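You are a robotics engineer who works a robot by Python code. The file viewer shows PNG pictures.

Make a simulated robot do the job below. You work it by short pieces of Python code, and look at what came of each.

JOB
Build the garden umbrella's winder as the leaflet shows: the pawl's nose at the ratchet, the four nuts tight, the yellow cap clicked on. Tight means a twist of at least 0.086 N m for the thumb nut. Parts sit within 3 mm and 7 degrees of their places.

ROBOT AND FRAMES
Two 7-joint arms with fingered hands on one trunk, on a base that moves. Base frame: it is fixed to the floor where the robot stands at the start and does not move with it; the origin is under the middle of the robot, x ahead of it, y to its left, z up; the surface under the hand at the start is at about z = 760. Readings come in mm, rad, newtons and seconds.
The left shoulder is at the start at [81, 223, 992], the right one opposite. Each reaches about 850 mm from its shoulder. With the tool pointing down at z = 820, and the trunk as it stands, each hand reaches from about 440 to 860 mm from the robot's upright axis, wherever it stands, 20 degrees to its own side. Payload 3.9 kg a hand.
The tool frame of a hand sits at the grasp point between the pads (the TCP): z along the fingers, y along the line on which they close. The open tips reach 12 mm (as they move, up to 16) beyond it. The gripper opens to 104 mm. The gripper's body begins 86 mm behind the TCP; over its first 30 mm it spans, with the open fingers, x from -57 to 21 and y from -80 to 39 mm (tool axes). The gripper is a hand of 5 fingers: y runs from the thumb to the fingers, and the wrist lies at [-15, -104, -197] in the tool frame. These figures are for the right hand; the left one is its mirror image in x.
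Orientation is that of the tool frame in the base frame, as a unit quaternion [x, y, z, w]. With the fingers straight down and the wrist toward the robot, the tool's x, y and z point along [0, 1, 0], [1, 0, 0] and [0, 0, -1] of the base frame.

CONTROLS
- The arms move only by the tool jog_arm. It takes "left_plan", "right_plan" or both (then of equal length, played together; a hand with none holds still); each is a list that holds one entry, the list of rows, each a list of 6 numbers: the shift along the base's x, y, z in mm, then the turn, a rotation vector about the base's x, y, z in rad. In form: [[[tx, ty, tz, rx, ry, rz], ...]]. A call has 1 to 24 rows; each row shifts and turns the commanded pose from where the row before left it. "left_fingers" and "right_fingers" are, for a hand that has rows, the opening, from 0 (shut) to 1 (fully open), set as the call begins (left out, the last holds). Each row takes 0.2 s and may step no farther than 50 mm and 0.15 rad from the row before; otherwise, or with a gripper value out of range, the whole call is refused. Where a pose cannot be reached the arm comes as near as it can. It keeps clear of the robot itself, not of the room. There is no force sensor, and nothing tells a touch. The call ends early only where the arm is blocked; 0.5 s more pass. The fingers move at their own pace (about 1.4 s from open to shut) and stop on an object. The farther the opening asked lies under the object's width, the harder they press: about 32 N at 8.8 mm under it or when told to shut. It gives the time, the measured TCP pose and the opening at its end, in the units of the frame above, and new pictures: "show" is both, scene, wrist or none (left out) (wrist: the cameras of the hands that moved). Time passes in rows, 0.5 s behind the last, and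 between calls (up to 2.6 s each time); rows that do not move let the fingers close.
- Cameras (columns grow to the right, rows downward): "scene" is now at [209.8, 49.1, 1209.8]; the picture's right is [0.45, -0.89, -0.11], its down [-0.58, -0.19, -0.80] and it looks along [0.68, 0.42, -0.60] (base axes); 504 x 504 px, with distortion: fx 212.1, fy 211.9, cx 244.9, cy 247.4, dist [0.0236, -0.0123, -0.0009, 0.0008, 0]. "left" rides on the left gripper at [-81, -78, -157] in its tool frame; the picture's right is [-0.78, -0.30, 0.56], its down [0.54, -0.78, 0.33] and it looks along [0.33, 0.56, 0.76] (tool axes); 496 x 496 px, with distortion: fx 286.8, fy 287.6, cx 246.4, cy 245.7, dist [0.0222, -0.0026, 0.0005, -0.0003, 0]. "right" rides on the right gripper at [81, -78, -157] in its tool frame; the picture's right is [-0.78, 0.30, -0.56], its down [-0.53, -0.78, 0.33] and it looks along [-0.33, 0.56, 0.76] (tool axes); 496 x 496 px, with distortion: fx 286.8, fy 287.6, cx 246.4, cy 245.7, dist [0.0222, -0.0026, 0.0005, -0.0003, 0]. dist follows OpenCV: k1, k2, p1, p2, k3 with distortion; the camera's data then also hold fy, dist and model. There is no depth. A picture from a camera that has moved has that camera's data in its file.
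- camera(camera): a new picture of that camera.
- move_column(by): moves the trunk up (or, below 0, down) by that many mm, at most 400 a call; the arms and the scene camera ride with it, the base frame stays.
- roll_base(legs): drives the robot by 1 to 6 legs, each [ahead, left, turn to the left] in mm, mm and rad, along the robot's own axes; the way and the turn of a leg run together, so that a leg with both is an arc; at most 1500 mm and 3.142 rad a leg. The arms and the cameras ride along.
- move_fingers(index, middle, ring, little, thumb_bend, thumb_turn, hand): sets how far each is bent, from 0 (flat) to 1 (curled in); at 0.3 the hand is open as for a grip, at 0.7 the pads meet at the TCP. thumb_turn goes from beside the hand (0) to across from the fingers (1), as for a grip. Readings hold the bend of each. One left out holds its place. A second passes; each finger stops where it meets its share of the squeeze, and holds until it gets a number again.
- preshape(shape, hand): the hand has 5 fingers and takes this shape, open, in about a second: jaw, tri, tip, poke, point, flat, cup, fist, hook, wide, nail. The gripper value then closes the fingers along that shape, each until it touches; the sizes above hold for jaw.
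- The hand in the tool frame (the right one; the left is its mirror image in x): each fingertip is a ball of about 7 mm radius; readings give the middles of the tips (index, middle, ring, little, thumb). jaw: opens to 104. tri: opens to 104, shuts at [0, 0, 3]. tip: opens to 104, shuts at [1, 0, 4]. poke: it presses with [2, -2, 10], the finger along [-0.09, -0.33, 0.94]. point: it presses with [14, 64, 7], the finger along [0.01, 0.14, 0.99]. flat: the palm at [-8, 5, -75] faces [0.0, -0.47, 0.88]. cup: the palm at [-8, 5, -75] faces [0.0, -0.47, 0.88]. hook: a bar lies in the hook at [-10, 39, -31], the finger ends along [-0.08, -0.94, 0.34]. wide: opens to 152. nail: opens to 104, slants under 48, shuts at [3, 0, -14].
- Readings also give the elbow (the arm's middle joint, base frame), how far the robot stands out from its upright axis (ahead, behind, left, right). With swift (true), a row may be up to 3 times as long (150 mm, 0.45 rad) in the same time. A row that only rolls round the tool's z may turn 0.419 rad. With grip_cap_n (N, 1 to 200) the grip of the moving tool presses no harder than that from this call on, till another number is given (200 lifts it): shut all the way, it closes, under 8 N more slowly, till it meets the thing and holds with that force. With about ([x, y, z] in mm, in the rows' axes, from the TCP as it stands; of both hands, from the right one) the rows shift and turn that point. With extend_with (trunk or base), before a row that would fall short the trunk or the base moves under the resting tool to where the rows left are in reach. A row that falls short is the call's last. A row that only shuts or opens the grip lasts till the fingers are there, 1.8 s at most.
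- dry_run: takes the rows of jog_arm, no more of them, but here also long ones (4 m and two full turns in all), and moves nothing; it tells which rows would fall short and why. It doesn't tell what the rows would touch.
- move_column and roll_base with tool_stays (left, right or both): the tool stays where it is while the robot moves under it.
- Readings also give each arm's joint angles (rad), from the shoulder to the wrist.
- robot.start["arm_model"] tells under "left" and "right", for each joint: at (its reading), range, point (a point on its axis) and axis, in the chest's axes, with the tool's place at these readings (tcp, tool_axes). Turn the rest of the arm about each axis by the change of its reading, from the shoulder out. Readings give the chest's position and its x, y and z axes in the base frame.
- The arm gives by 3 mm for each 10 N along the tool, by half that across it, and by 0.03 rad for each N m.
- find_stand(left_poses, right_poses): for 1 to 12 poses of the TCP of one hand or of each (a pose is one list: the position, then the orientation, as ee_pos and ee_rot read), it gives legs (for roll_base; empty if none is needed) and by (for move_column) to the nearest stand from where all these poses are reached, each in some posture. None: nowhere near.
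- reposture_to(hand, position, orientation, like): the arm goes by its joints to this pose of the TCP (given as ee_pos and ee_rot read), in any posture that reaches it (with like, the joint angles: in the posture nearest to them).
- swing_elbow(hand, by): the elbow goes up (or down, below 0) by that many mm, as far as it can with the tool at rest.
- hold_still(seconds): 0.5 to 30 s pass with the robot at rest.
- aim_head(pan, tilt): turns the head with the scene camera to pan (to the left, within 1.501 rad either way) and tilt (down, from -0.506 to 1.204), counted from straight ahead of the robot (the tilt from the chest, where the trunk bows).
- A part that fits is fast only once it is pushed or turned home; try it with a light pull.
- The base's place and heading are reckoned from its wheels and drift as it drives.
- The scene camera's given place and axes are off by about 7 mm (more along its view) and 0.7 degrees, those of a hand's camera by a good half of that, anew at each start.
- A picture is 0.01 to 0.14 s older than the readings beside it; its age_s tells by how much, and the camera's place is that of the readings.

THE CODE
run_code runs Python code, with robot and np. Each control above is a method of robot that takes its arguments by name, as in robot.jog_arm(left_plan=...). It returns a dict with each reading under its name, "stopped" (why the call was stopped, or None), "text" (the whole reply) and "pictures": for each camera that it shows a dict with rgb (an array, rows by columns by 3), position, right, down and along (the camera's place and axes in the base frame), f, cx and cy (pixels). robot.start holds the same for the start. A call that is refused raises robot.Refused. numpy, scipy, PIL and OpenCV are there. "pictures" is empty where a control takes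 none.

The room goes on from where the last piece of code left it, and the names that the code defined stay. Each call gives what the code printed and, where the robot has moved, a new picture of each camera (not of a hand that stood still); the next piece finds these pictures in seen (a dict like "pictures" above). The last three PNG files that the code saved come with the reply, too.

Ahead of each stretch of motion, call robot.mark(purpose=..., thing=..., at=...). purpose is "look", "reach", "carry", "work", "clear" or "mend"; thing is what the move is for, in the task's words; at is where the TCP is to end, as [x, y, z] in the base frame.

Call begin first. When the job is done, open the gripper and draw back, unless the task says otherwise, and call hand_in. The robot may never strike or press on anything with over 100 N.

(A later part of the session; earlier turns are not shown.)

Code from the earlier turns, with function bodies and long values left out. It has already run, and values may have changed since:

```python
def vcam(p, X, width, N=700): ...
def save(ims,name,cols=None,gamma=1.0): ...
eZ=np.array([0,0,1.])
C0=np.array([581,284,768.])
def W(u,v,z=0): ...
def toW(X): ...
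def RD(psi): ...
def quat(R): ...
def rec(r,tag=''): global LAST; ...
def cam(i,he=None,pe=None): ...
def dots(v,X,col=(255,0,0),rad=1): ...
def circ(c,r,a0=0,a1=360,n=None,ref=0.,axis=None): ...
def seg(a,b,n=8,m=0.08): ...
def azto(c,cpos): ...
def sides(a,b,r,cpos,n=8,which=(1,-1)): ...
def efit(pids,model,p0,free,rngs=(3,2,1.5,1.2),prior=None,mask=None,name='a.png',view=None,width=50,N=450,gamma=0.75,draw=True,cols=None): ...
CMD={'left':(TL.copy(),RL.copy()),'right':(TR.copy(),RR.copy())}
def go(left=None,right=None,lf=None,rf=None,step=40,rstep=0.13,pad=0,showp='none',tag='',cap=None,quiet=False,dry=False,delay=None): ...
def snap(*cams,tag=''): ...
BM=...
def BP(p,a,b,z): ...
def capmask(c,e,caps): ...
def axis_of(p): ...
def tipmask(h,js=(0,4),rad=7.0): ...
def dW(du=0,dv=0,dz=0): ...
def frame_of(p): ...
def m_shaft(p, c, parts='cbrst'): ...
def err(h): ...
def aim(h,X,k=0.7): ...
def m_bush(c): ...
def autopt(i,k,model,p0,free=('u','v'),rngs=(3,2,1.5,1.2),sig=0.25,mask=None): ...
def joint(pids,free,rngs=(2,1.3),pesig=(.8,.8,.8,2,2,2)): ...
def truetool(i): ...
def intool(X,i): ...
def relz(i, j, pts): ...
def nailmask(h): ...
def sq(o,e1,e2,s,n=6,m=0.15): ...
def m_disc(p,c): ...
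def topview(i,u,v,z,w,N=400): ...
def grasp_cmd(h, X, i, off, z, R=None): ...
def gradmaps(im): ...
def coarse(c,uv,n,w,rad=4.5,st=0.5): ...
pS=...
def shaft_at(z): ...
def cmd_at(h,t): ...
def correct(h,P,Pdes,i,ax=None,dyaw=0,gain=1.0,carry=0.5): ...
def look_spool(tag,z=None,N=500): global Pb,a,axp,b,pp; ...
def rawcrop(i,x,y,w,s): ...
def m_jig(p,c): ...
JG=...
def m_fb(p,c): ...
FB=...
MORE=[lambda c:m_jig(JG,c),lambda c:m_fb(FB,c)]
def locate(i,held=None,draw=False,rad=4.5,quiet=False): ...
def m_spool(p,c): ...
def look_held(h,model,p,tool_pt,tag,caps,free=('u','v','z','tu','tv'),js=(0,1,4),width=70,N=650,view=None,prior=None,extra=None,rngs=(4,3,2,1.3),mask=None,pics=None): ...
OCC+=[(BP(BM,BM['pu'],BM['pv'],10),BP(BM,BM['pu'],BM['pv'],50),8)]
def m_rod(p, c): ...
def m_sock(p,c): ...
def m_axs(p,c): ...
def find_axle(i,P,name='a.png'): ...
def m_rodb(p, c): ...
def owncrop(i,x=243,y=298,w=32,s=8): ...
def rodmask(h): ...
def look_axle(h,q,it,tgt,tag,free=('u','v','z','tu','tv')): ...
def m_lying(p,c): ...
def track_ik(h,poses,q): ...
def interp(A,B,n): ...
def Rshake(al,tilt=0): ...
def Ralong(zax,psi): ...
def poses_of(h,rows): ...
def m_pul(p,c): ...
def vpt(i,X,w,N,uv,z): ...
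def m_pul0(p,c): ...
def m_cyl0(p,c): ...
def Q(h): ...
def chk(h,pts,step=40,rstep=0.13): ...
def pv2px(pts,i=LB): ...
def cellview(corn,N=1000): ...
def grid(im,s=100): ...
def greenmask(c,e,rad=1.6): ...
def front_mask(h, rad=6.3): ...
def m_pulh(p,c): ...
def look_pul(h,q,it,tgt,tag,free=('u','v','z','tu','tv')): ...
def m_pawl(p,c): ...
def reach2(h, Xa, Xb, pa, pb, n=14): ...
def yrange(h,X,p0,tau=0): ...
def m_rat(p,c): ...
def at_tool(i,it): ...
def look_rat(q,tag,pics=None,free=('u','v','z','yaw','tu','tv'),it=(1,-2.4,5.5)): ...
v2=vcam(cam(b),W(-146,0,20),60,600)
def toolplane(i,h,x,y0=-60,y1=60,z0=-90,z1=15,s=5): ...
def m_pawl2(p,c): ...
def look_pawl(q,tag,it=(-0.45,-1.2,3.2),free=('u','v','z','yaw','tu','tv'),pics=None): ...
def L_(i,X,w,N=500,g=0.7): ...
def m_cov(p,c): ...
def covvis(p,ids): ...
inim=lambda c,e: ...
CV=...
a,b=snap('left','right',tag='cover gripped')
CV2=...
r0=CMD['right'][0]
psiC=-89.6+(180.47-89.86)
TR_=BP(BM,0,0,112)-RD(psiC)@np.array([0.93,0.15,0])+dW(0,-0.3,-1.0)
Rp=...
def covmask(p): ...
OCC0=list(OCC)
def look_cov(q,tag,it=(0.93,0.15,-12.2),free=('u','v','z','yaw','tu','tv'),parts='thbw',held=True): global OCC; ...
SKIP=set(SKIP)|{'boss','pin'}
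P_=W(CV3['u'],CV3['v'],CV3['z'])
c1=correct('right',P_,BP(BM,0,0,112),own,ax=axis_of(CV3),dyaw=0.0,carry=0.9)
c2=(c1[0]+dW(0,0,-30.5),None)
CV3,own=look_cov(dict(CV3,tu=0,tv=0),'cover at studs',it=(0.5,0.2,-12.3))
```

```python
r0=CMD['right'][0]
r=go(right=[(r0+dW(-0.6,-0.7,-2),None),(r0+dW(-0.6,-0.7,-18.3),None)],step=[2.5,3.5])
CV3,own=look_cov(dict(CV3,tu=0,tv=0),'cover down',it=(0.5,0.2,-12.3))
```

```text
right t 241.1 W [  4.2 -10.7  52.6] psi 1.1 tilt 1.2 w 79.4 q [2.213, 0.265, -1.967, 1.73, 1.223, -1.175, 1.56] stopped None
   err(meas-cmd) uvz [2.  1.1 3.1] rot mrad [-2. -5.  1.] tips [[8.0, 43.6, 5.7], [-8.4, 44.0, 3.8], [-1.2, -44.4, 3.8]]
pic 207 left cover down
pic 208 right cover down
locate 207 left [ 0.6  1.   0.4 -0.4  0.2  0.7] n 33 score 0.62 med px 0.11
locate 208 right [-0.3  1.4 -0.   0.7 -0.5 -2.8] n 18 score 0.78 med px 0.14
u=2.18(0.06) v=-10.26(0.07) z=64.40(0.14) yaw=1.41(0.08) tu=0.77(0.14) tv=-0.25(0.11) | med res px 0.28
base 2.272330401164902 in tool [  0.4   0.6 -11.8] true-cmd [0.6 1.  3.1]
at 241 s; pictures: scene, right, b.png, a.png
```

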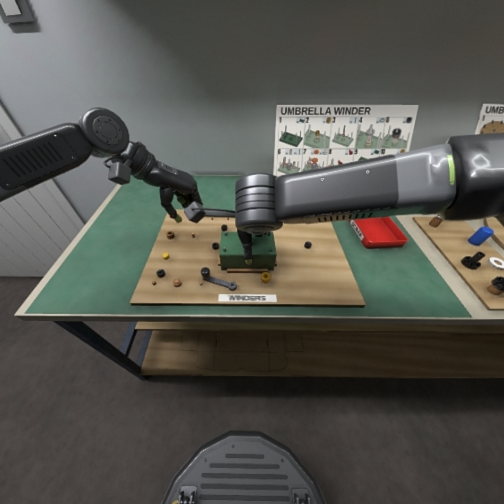

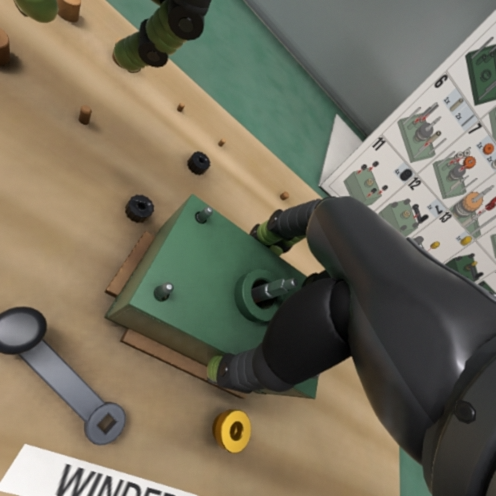

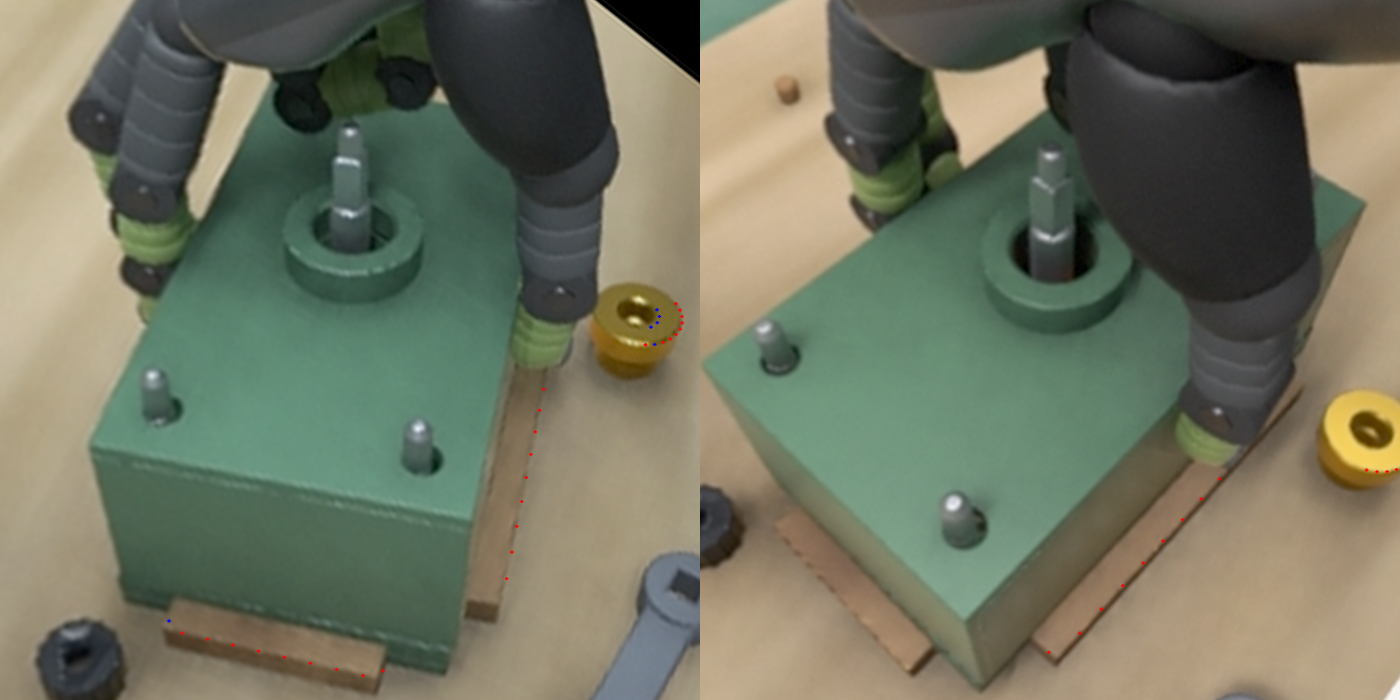

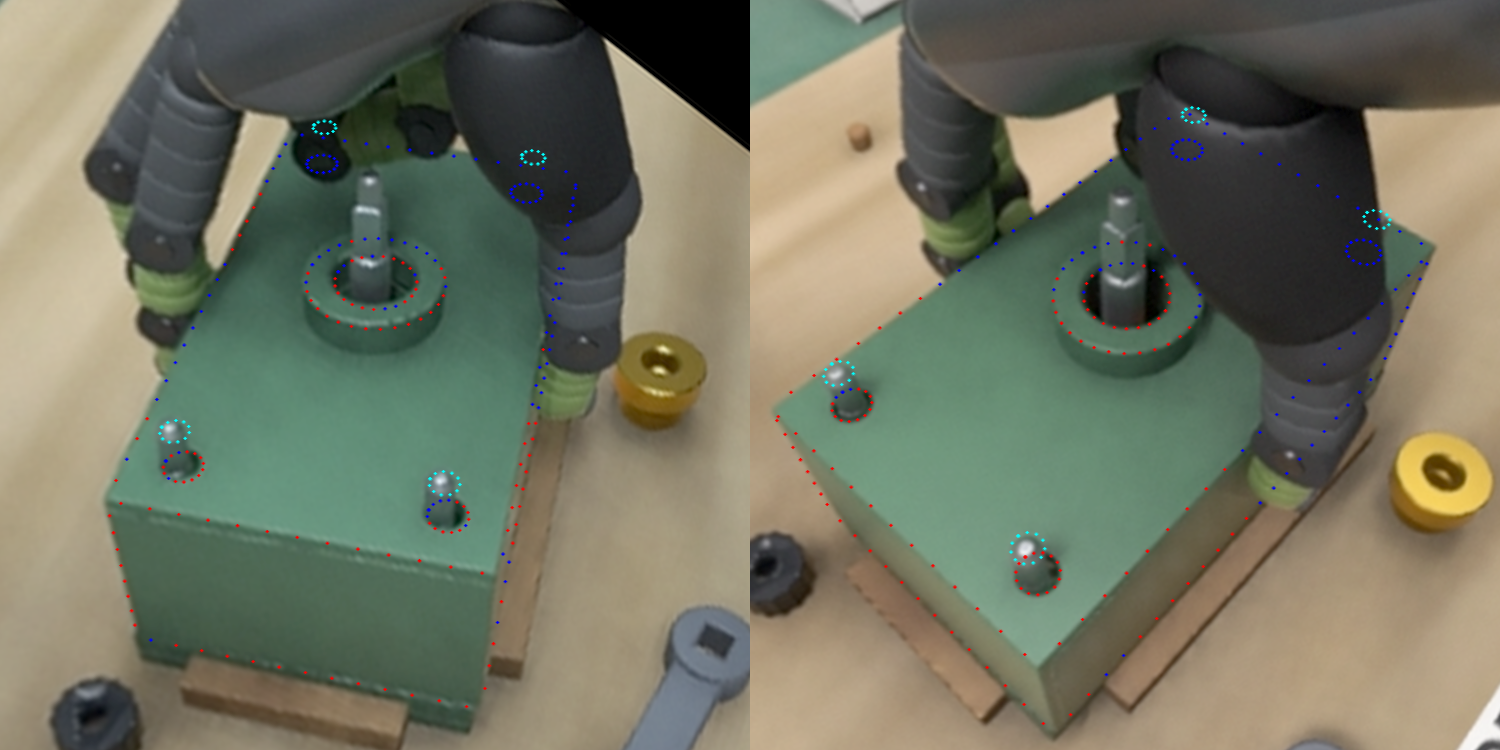

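```python
def fixcam(i,j):
    # picture i taken from the same resting pose as located picture j
    c=dict(cam(i)); cj=cam(j)
    for k in ('position','right','down','along'): c[k]=cj[k]
    return c
def m_stud(p,c):
    L=[]
    for i,j in p['which']:
        b=BP(BM,i*54,j*27,66)+dW(p['du'],p['dv'],0); t=b+dW(0,0,7); L+=sides(b,t,2.8,c['position'],5)
    return L
cL=fixcam(207,199)
q,v1=efit([cL],m_cov,covvis(dict(CV3,parts='thb',yaw=0.5,z=63.5,tu=0,tv=0),[207]),['u','v','z','yaw','tu','tv'],mask=lambda c,e:inim(c,e)*capmask(c,e,[(BP(BM,-54,j*27,64),BP(BM,-54,j*27,76),3.2) for j in (1,-1)]+[(shaft_at(70),shaft_at(102),5)]),rngs=(3,2,1.5,1.2),width=150,N=800,name=None)
for i,j in ((1,1),(-1,1),(-1,-1),(1,-1)): dots(v1[0],circ(BP(BM,i*54,j*27,75),2.9,n=12),(0,255,255))
vs=[]
for c in (cL,cam(208)):
    for X in (BP(BM,-54,27,66),BP(BM,-54,-27,66),BP(BM,0,0,76)):
        v=vcam(c,X,22 if X[2]<C0[2]+70 else 40,400); v['rgb']=(255*(v['rgb']/255.)**.65).astype(np.uint8); vs.append(v)
save(v1,'a.png'); save(vs,'b.png',3)
```

```text
u=2.18(0.33) v=-10.26(0.12) z=63.82(0.29) yaw=1.19(0.10) tu=0.08(0.21) tv=0.13(0.21) | med res px 0.11
at 241 s; pictures: a.png, b.png
```

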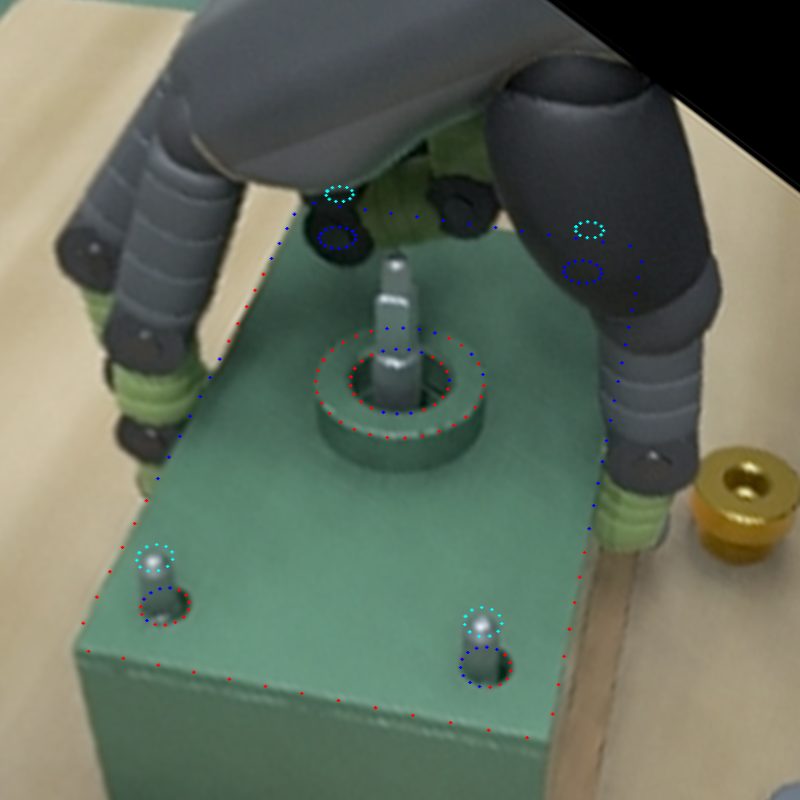

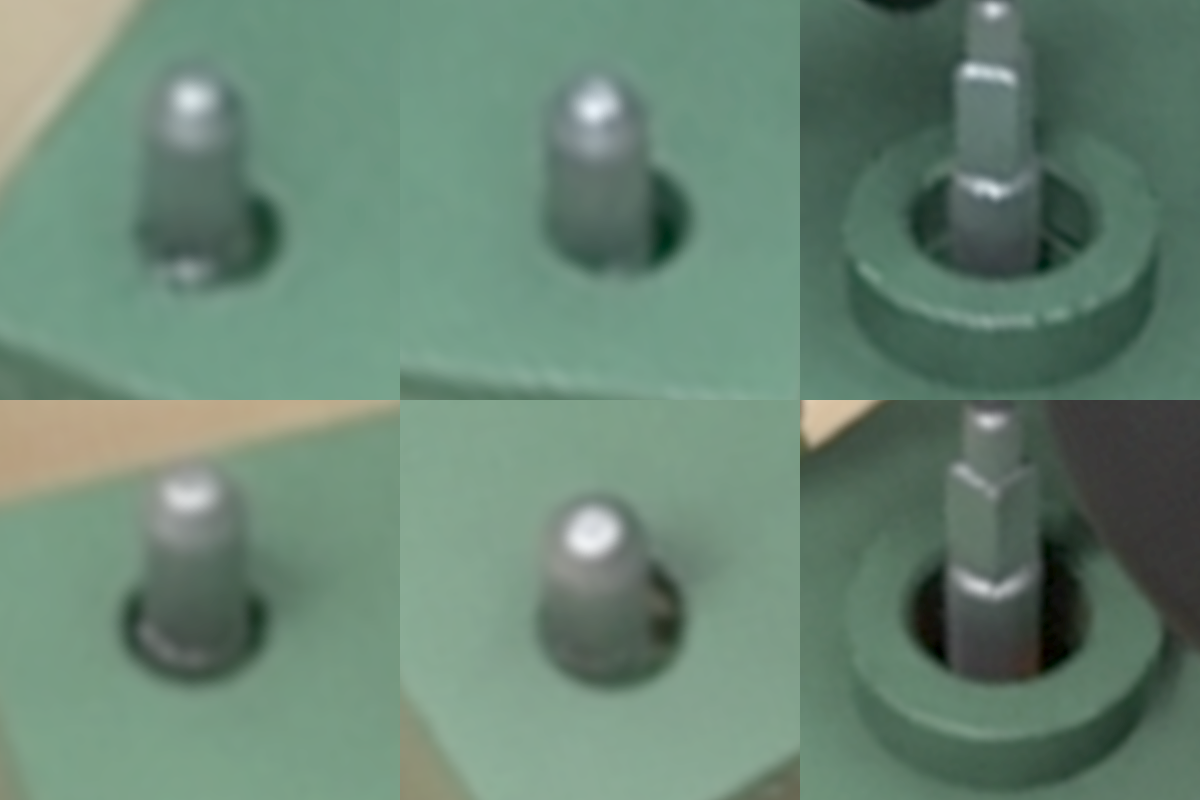

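```python
robot.mark(purpose='clear',thing='the cover',at=list((CMD['right'][0]+dW(0,0,55)).round()))
r0=CMD['right'][0]
r=go(right=[(r0+dW(0,0,1),None),(r0+dW(0,0,50),None)],rf=0.93,step=[0.5,17],quiet=True)
print(FB)
robot.mark(purpose='reach',thing='the flanged bush',at=list(W(46,-78.5,60).round()))
Rp=[(W(30,-60,104),RD(-55)),(W(44.5,-79.5,92),RD(-88)),(W(44.5,-79.5,58),None)]
r=go(right=Rp,rf=0.36,step=[30,20,14],rstep=0.145)
a,b=snap('left','right',tag='pre flanged bush')
cL=fixcam(a,199)
OCC=[]
studmask=lambda c,e: capmask(c,e,[(BP(BM,i*54,j*27,64),BP(BM,i*54,j*27,74),3.2) for j in (1,-1) for i in (1,-1)]+[(shaft_at(72),shaft_at(102),4.8)])
CVF,v1=efit([cL],m_cov,covvis(dict(q,parts='thb',tu=0,tv=0),[a]),['u','v','z','yaw'],mask=lambda c,e:inim(c,e)*studmask(c,e),rngs=(3,2,1.5,1.2),width=150,N=800,name='a.png')
```

```text
{'u': np.float64(46.03816326879158), 'v': np.float64(-78.54484785392646), 'z': np.float64(22.95500530550099), 'r': np.float64(11.508227832273587), 'ri': np.float64(5.4267132386052275)}
right t 246.8 W [ 45.3 -77.8  58.3] psi -87.9 tilt 0.3 w 37.7 q [2.307, -0.01, -2.077, 1.475, 1.918, -1.782, 2.796] stopped None
   err(meas-cmd) uvz [0.8 1.7 0.3] rot mrad [-6. -1.  1.] tips [[8.9, 26.0, 4.0], [-8.4, 26.2, 3.4], [-0.1, -26.9, 3.9]]
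pic 209 left pre flanged bush
pic 210 right pre flanged bush
u=2.50(0.13) v=-10.48(0.04) z=63.93(0.14) yaw=0.99(0.05) | med res px 0.10
at 247 s; pictures: scene, right, a.png
```

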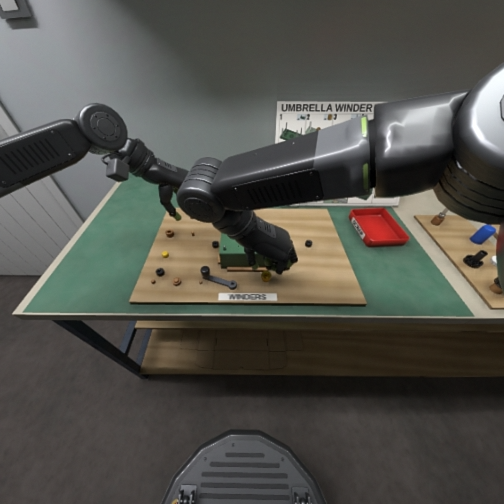

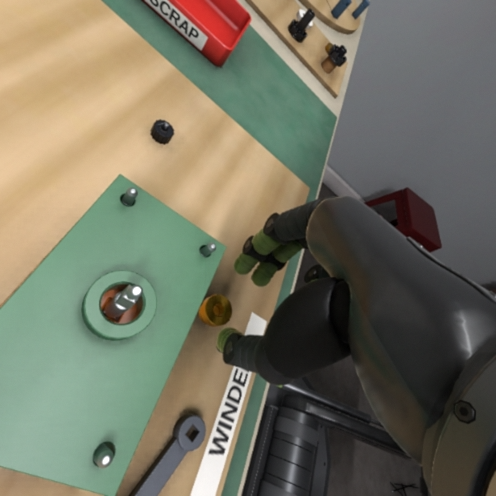

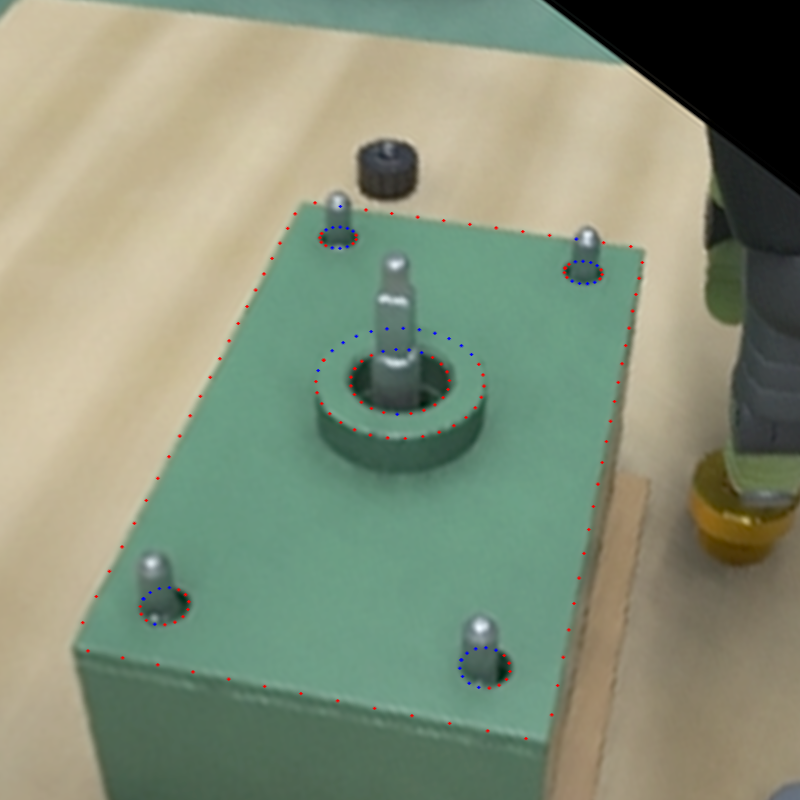

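```python
CO=W(CVF['u'],CVF['v'],CVF['z']); CE1,CE2,_=frame_of(CVF)
def box_hidden(P,cpos):
    A=np.array([CE1,CE2,eZ]); o=A@(cpos-CO); D=(P-CO)@A.T-o
    lo=np.array([-65.4,-38.4,-58]); hi=np.array([65.4,38.4,-0.5])
    with np.errstate(divide='ignore',invalid='ignore'): t1=(lo-o)/D; t2=(hi-o)/D
    tn=np.minimum(t1,t2).max(1); tf=np.maximum(t1,t2).min(1); return (tn<tf)&(tn<0.999)&(tf>0)
def visible_runs(L,cpos):
    out=[]
    for P in L:
        k=~box_hidden(P,cpos); idx=np.split(np.arange(len(P)),np.where(np.diff(k.astype(int))!=0)[0]+1)
        out+=[P[j] for j in idx if k[j[0]] and len(j)>=3]
    return out
STUDS={'BR':(1,1),'BL':(-1,1),'FL':(-1,-1),'FR':(1,-1)}; BARE=set(STUDS); USE={'boss','bore','jig'}
def stud(n,z): return BP(BM,STUDS[n][0]*54,STUDS[n][1]*27,z)
def m_static(c):
    cp_=c['position']; A,B=65.9,38.9; cn=[CO+i*A*CE1+j*B*CE2 for i,j in ((1,1),(-1,1),(-1,-1),(1,-1))]; nr=[CE2,-CE1,-CE2,CE1]; L=[]
    vis=[(cp_-cn[k])@nr[k]>0 for k in range(4)]
    for k in range(4):
        L.append(seg(cn[k],cn[(k+1)%4],40 if k%2==0 else 24,0.03))
        if vis[k]!=vis[k-1]: L.append(seg(cn[k],cn[k]-47*eZ,12,0.1))
    ob=CO+9.4*eZ; a=azto(ob,cp_)
    if 'boss' in USE: L+=[circ(ob,15.57,-100,100,ref=a,n=24)]
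    if 'bore' in USE: L+=[circ(ob,9.17,n=24)]
    for n in BARE: L+=sides(stud(n,66),stud(n,73),2.8,cp_,4)
    if 'jig' in USE: L+=m_jig(c)
    for f_ in MORE: L+=f_(c)
    return visible_runs(L,cp_)
MORE=[]; OCC=[(shaft_at(75),shaft_at(102),4.8)]
lv=[locate(i,draw=True) for i in (209,210)]; save(lv,'b.png')
def m_fbush(p,c):
    # given by the middle of the flange's top
    o=W(p['u'],p['v'],p['z']); ax=axis_of(p); a=azto(o,c['position']); L=[circ(o,p['r'],85,275,ref=a,n=26,axis=ax),circ(o,p['r']-0.3,-70,70,ref=a,n=16,axis=ax),circ(o-ax*0.3,p['ri'],n=20,axis=ax),circ(o-ax*p['hf'],p['r'],-70,70,ref=a,n=18,axis=ax)]
    d=c['position']-o
    if p.get('body',1): L+=[circ(o-ax*p['h'],p['rb'],-55,55,ref=a,n=14,axis=ax)]
    return L
FB2,vs=efit([199,203,151,184],m_fbush,dict(FB,hf=6.5,h=17.7,rb=8.5),['u','v','z','r','ri','hf','rb'],width=36,N=450,name=None)
q,v2=efit([210],m_fbush,dict(FB2,body=0),['u','v'],mask=tipmask('right',(0,1,4)),width=36,N=450,name=None)
save(vs+v2,'a.png',3); print(intool(W(q['u'],q['v'],q['z']),210),toW(truetool(210)[0]),toW(CMD['right'][0]))
```

```text
Traceback (most recent call last):
  File "code186", line 29, in <module>
    lv=[locate(i,draw=True) for i in (209,210)]; save(lv,'b.png')
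        ~~~~~~^^^^^^^^^^^^^
  File "code80", line 11, in locate
    c0=cam(i,pe=np.zeros(6)); cv=m_static(c0); uv,n=curves_px(c0,cv); w0=hmask(c0,uv)*capmask(c0,uv,OCC)*((uv.min(1)>4)&(uv.max(1)<491))
                                 ~~~~~~~~^^^^
  File "code186", line 25, in m_static
    if 'jig' in USE: L+=m_jig(c)
                        ~~~~~^^^
TypeError: m_jig() missing 1 required positional argument: 'c'
at 247 s; pictures: none, as the robot has not moved
```

```python
_mj=m_jig
m_jig=lambda c,_f=_mj: _f(JG,c)
lv=[locate(i,draw=True) for i in (209,210)]; save(lv,'b.png')
def m_fbush(p,c):
    # given by the middle of the flange's top
    o=W(p['u'],p['v'],p['z']); ax=axis_of(p); a=azto(o,c['position']); L=[circ(o,p['r'],85,275,ref=a,n=26,axis=ax),circ(o,p['r']-0.3,-70,70,ref=a,n=16,axis=ax),circ(o-ax*0.3,p['ri'],n=20,axis=ax),circ(o-ax*p['hf'],p['r'],-70,70,ref=a,n=18,axis=ax)]
    if p.get('body',1): L+=[circ(o-ax*p['h'],p['rb'],-55,55,ref=a,n=14,axis=ax)]
    return L
FB2,vs=efit([199,203,151,184],m_fbush,dict(FB,hf=6.5,h=17.7,rb=8.5),['u','v','z','r','ri','hf','rb'],width=36,N=450,name=None)
q,v2=efit([210],m_fbush,dict(FB2,body=0),['u','v'],mask=tipmask('right',(0,1,4)),width=36,N=450,name=None)
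save(vs+v2,'a.png',3); print(intool(W(q['u'],q['v'],q['z']),210),toW(truetool(210)[0]),toW(CMD['right'][0]))
```

```text
locate 209 left [-0.1  0.5 -1.5  0.7 -1.7  1.3] n 259 score 0.79 med px 0.14
locate 210 right [ 0.  -0.4 -0.5  0.8 -0.3  1.2] n 180 score 0.65 med px 0.18
u=45.93(0.07) v=-78.62(0.03) z=22.81(0.08) r=11.58(0.03) ri=5.13(0.06) hf=7.80(0.09) rb=8.88(0.07) | med res px 0.16
u=46.11(0.08) v=-78.17(0.07) | med res px 0.18
[-0.36422731  0.20831215 34.95440466] [ 45.70101123 -77.81650943  57.76350465] [ 44.5 -79.5  58. ]
at 247 s; pictures: b.png, a.png
```

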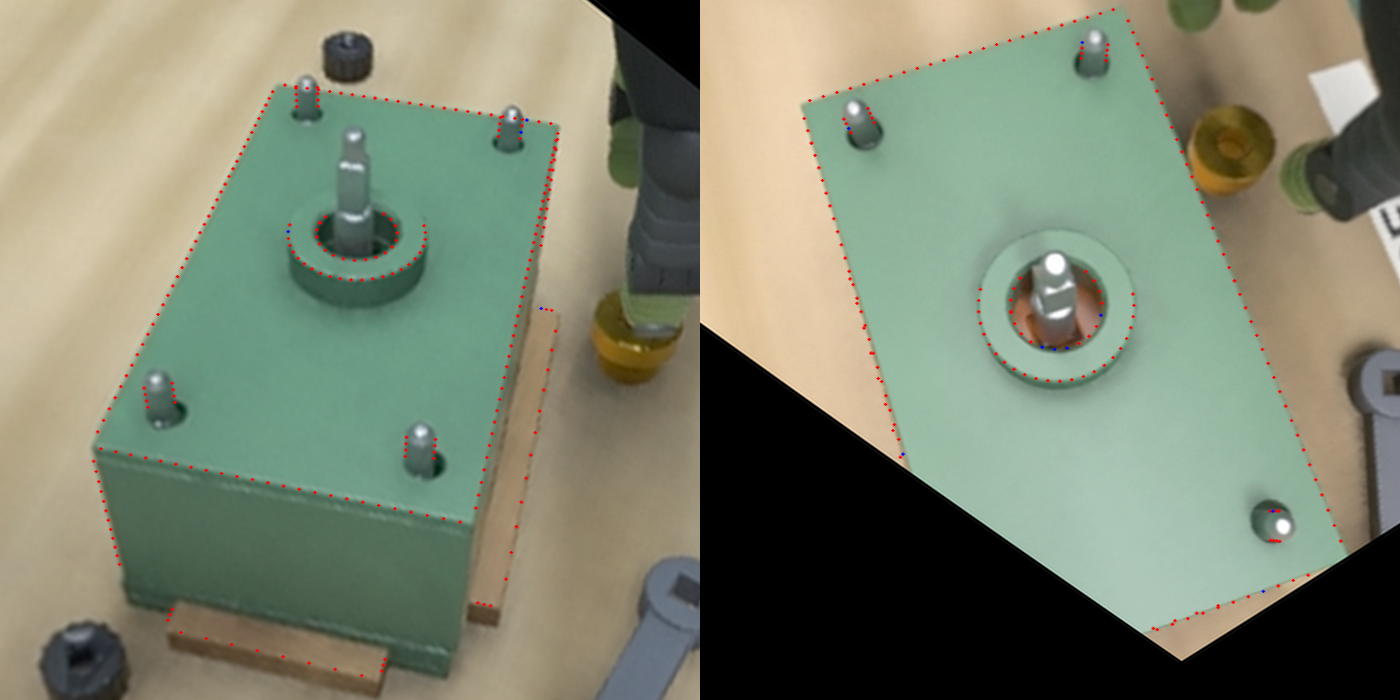

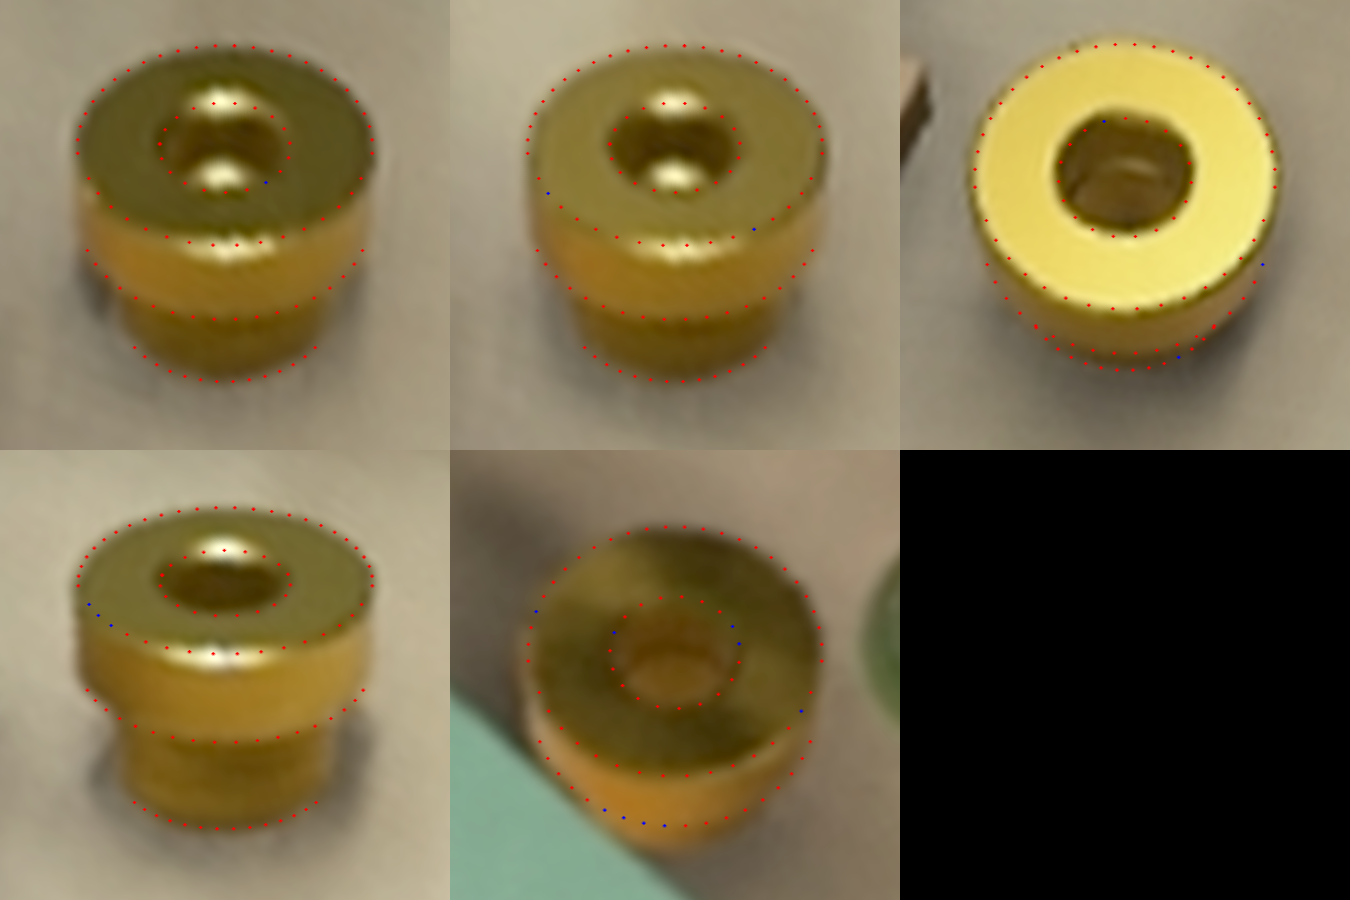

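```python
TR_=CMD['right'][0]+dW(0.5,-0.4,0); TR_[2]=C0[2]+22.3
robot.mark(purpose='reach',thing='the flanged bush',at=list(TR_.round()))
r=go(right=[(TR_+dW(0,0,12),None),(TR_,None)],step=[12,6],quiet=True)
r=go(right=[],rf=0,cap=10,pad=3)
a,b=snap('left','right',tag='flanged bush gripped')
for i in (a,b): locate(i)
q,vs=efit([a,b],m_fbush,dict(FB2,body=0,r=11.7,tu=0,tv=0),['u','v','z'],mask=front_mask('right'),width=50,N=600,name='a.png')
print(intool(W(q['u'],q['v'],q['z']),b),toW(truetool(b)[0]),toW(CMD['right'][0]))
```

```text
right t 250.2 W [ 47.1 -77.9  23. ] psi -87.9 tilt 0.2 w 17.0 q [2.243, -0.017, -2.107, 1.487, 1.876, -1.735, 2.833] stopped None
   err(meas-cmd) uvz [2.1 2.  0.7] rot mrad [-4. -0.  1.] tips [[8.6, 14.4, 4.0], [-9.0, 14.9, 3.4], [-0.4, -16.1, 3.2]]
pic 211 left flanged bush gripped
pic 212 right flanged bush gripped
locate 211 left [-0.1  0.4 -1.3  0.8 -2.1  0.6] n 259 score 0.79 med px 0.15
locate 212 right [-0.1 -0.4 -0.5  1.2  0.2 -1.2] n 133 score 0.72 med px 0.11
u=48.74(0.18) v=-78.50(0.16) z=22.48(0.31) | med res px 0.11
[-0.49226093  1.21755457  0.00720487] [ 47.50597032 -78.04973962  22.48155466] [ 45.  -79.9  22.3]
at 250 s; pictures: scene, right, a.png
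```

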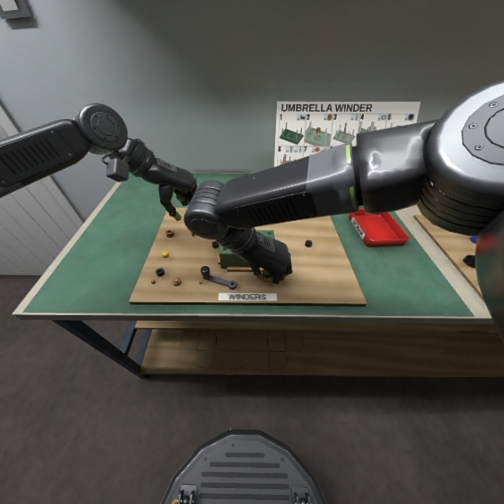

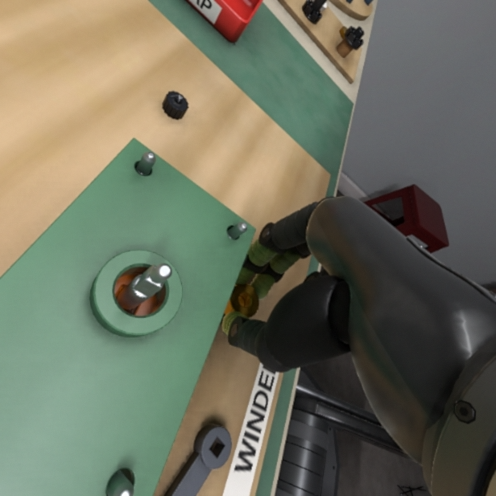

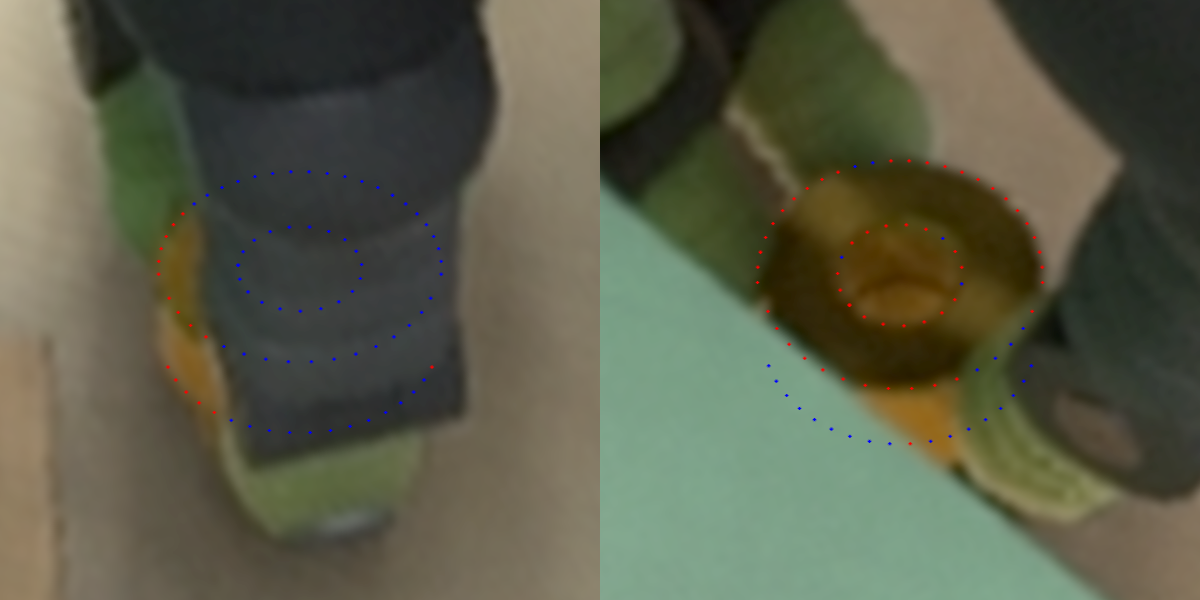

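```python
r0=CMD['right'][0]; BC=W((CVF['u']+1.9)/2,(CVF['v']-9.9)/2,0)
TR_=BC+dW(0,0,125)-RD(0)@np.array([-0.3,0.8,0])+dW(-0.5,-1,-1.5)
robot.mark(purpose='carry',thing='the flanged bush',at=list(TR_.round()))
Rp=[(r0+dW(0,-1,14),None),(r0+dW(0,-2,72),None),(W(25,-48,130),RD(-42)),(TR_+dW(0,0,5),RD(0)),(TR_,None)]
r=go(right=Rp,step=[9,22,25,20,5],rstep=0.14)
FBC=[([0,0,2],[0,0,12],13)]
def look_fb(q,tag,it,free=('u','v','z','tu','tv')):
    a,b=snap('left','right',tag=tag)
    for i in (a,b): locate(i,('right',FBC))
    X=at_tool(b,it); q=dict(q,u=X[0],v=X[1],z=X[2])
    q,vs=efit([a,b],m_fbush,q,list(free),mask=lambda c,e:front_mask('right')(c,e)*capmask(c,e,[(shaft_at(min(q['z']+2,101)),shaft_at(102),3.5)] if q['z']<101 else [(C0,C0+1,0.1)]),rngs=(3,2,1.5,1.2),width=55,N=650,name=None,gamma=0.65,view=W(X[0],X[1],X[2]-14))
    for v in vs: dots(v,np.vstack(m_shaft(dict(pS,parts='st'),v)+[circ(CO+9.4*eZ,9.17)]),(0,255,255))
    save(vs,'a.png'); T,R=truetool(b)
    print('guess',X.round(2),'bottom',toW(W(q['u'],q['v'],q['z'])-q['h']*axis_of(q)).round(2),'aim',toW(BC).round(2),'in tool',intool(W(q['u'],q['v'],q['z']),b).round(1),'true-cmd',toW(C0+T-CMD['right'][0]).round(1))
    return q,b
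FB3,own=look_fb(dict(FB2,r=11.7,tu=0,tv=0),'fbush over shaft',(-0.4,1,0))
```

```text
right t 254.5 W [  4.  -11.  123.8] psi -0.2 tilt 0.1 w 16.7 q [2.339, 0.281, -1.908, 1.695, 1.391, -1.218, 1.466] stopped None
   err(meas-cmd) uvz [2.6 1.  0.3] rot mrad [ 1.  2. -3.] tips [[8.6, 14.4, 4.0], [-8.7, 14.9, 3.8], [-0.4, -16.1, 3.2]]
pic 213 left fbush over shaft
pic 214 right fbush over shaft
locate 213 left [-0.2  0.4 -1.3 -0.1 -3.2  1.7] n 231 score 0.70 med px 0.16
locate 214 right [-1.7  1.6  0.3  0.1  0.4  0.2] n 180 score 0.70 med px 0.12
u=3.52(0.10) v=-10.84(0.08) z=123.41(0.09) tu=0.26(0.26) tv=2.15(0.47) | med res px 0.17
guess [  2.64 -11.43 124.13] bottom [  3.44 -11.51 105.72] aim [  2.2  -10.19   0.  ] in tool [-1.3  1.6  0.7] true-cmd [ 0.8 -0.4  0.6]
at 254 s; pictures: scene, right, a.png
```

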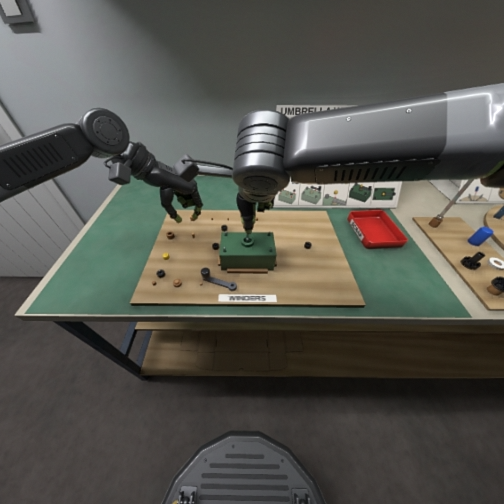

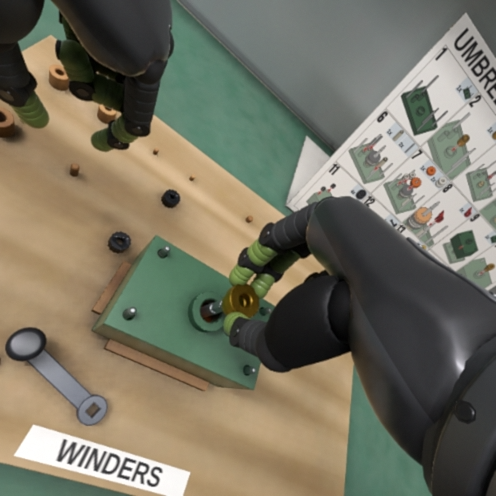

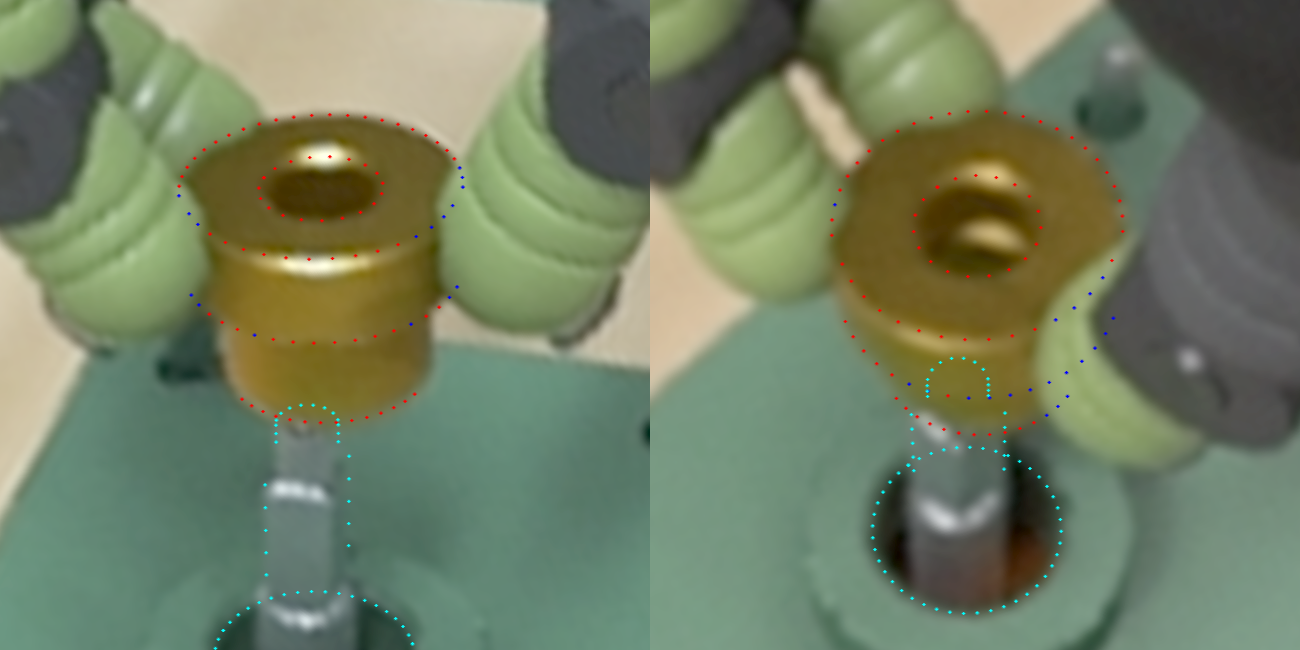

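```python
Pb_=W(FB3['u'],FB3['v'],FB3['z'])-FB3['h']*axis_of(FB3)
c1=correct('right',Pb_,W(1.9,-9.9,103.5),own,ax=axis_of(FB3),carry=1.0); c2=(c1[0]+dW(0,0,-6),None)
r=go(right=[c1,c2],step=[3,3])
FB3,own=look_fb(dict(FB3,tu=0,tv=0),'fbush on stub',(-1.2,1.5,0.6))
```

```text
right t 255.3 W [  2.5  -9.  114.7] psi 0.0 tilt 2.0 w 17.1 q [2.332, 0.274, -1.925, 1.716, 1.335, -1.211, 1.511] stopped None
   err(meas-cmd) uvz [ 2.7  2.  -0.5] rot mrad [-4.  3.  0.] tips [[8.6, 14.4, 4.0], [-8.7, 14.9, 3.8], [-0.4, -16.1, 3.2]]
pic 215 left fbush on stub
pic 216 right fbush on stub
locate 215 left [-0.2  0.4 -1.4  0.3 -3.5  2. ] n 215 score 0.70 med px 0.19
locate 216 right [-1.1  0.9  0.9  0.3  0.1 -1.7] n 170 score 0.69 med px 0.10
u=2.71(0.11) v=-8.71(0.07) z=115.15(0.10) tu=1.53(0.30) tv=-0.84(0.49) | med res px 0.16
guess [  2.65  -8.5  115.1 ] bottom [ 2.23 -8.45 97.46] aim [  2.2  -10.19   0.  ] in tool [-1.3  1.3  0.5] true-cmd [1.7 1.1 0.4]
at 255 s; pictures: scene, right, a.png
```

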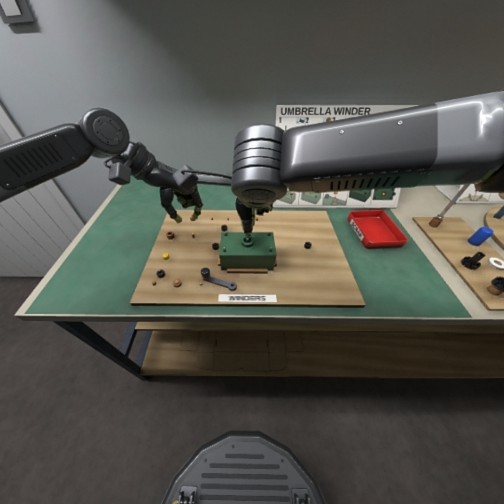

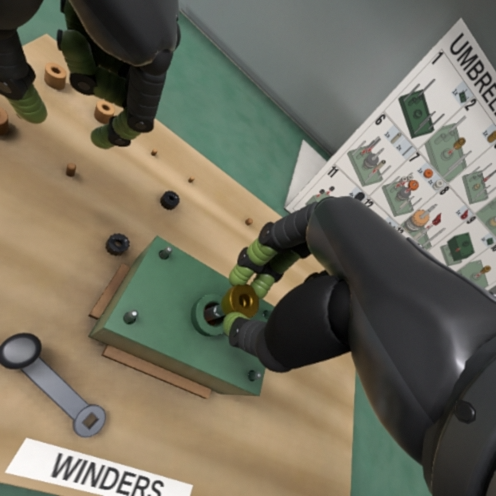

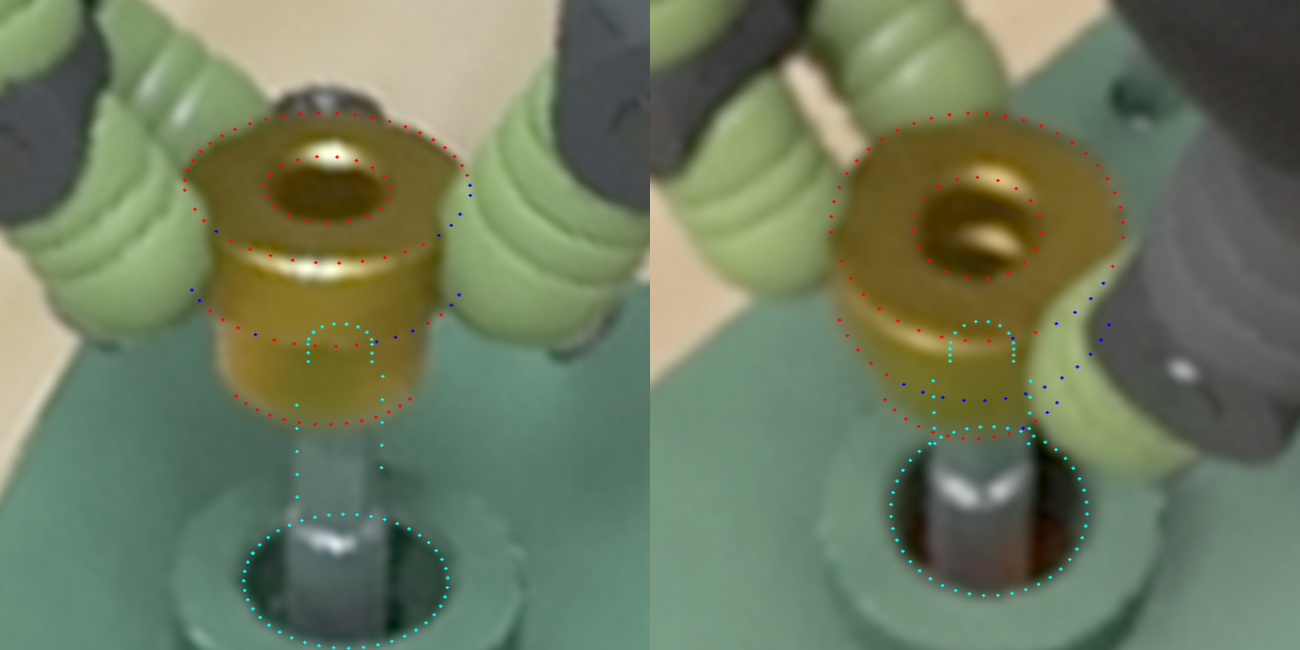

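```python
r0=CMD['right'][0]
robot.mark(purpose='work',thing='the flanged bush',at=list(W(2,-11,86).round()))
r=go(right=[(r0+dW(-0.3,-1.1,-0.5),None),(r0+dW(-0.3,-1.1,-13),None)],step=[2,3.2])
FB3,own=look_fb(dict(FB3),'fbush on square',(-1.3,1.4,0.6))
```

```text
right t 256.6 W [  1.  -10.6 103.2] psi -0.1 tilt 2.1 w 17.1 q [2.332, 0.265, -1.953, 1.73, 1.321, -1.19, 1.543] stopped None
   err(meas-cmd) uvz [1.5 1.5 1. ] rot mrad [-4.  1. -1.] tips [[8.6, 14.4, 4.0], [-8.7, 14.9, 3.8], [-0.4, -16.1, 3.2]]
pic 217 left fbush on square
pic 218 right fbush on square
locate 217 left [ 0.6 -0.1 -2.2 -0.8 -2.8 -0.2] n 204 score 0.67 med px 0.18
locate 218 right [-0.9  0.7  0.2 -0.5  0.4 -0.7] n 155 score 0.67 med px 0.12
u=1.57(0.12) v=-9.73(0.08) z=102.50(0.13) tu=1.30(0.33) tv=-0.59(0.50) | med res px 0.14
guess [  1.47 -10.   102.88] bottom [ 1.17 -9.55 84.81] aim [  2.2  -10.19   0.  ] in tool [-1.4  1.7  1. ] true-cmd [0.7 0.7 1.2]
at 257 s; pictures: scene, right, a.png
```

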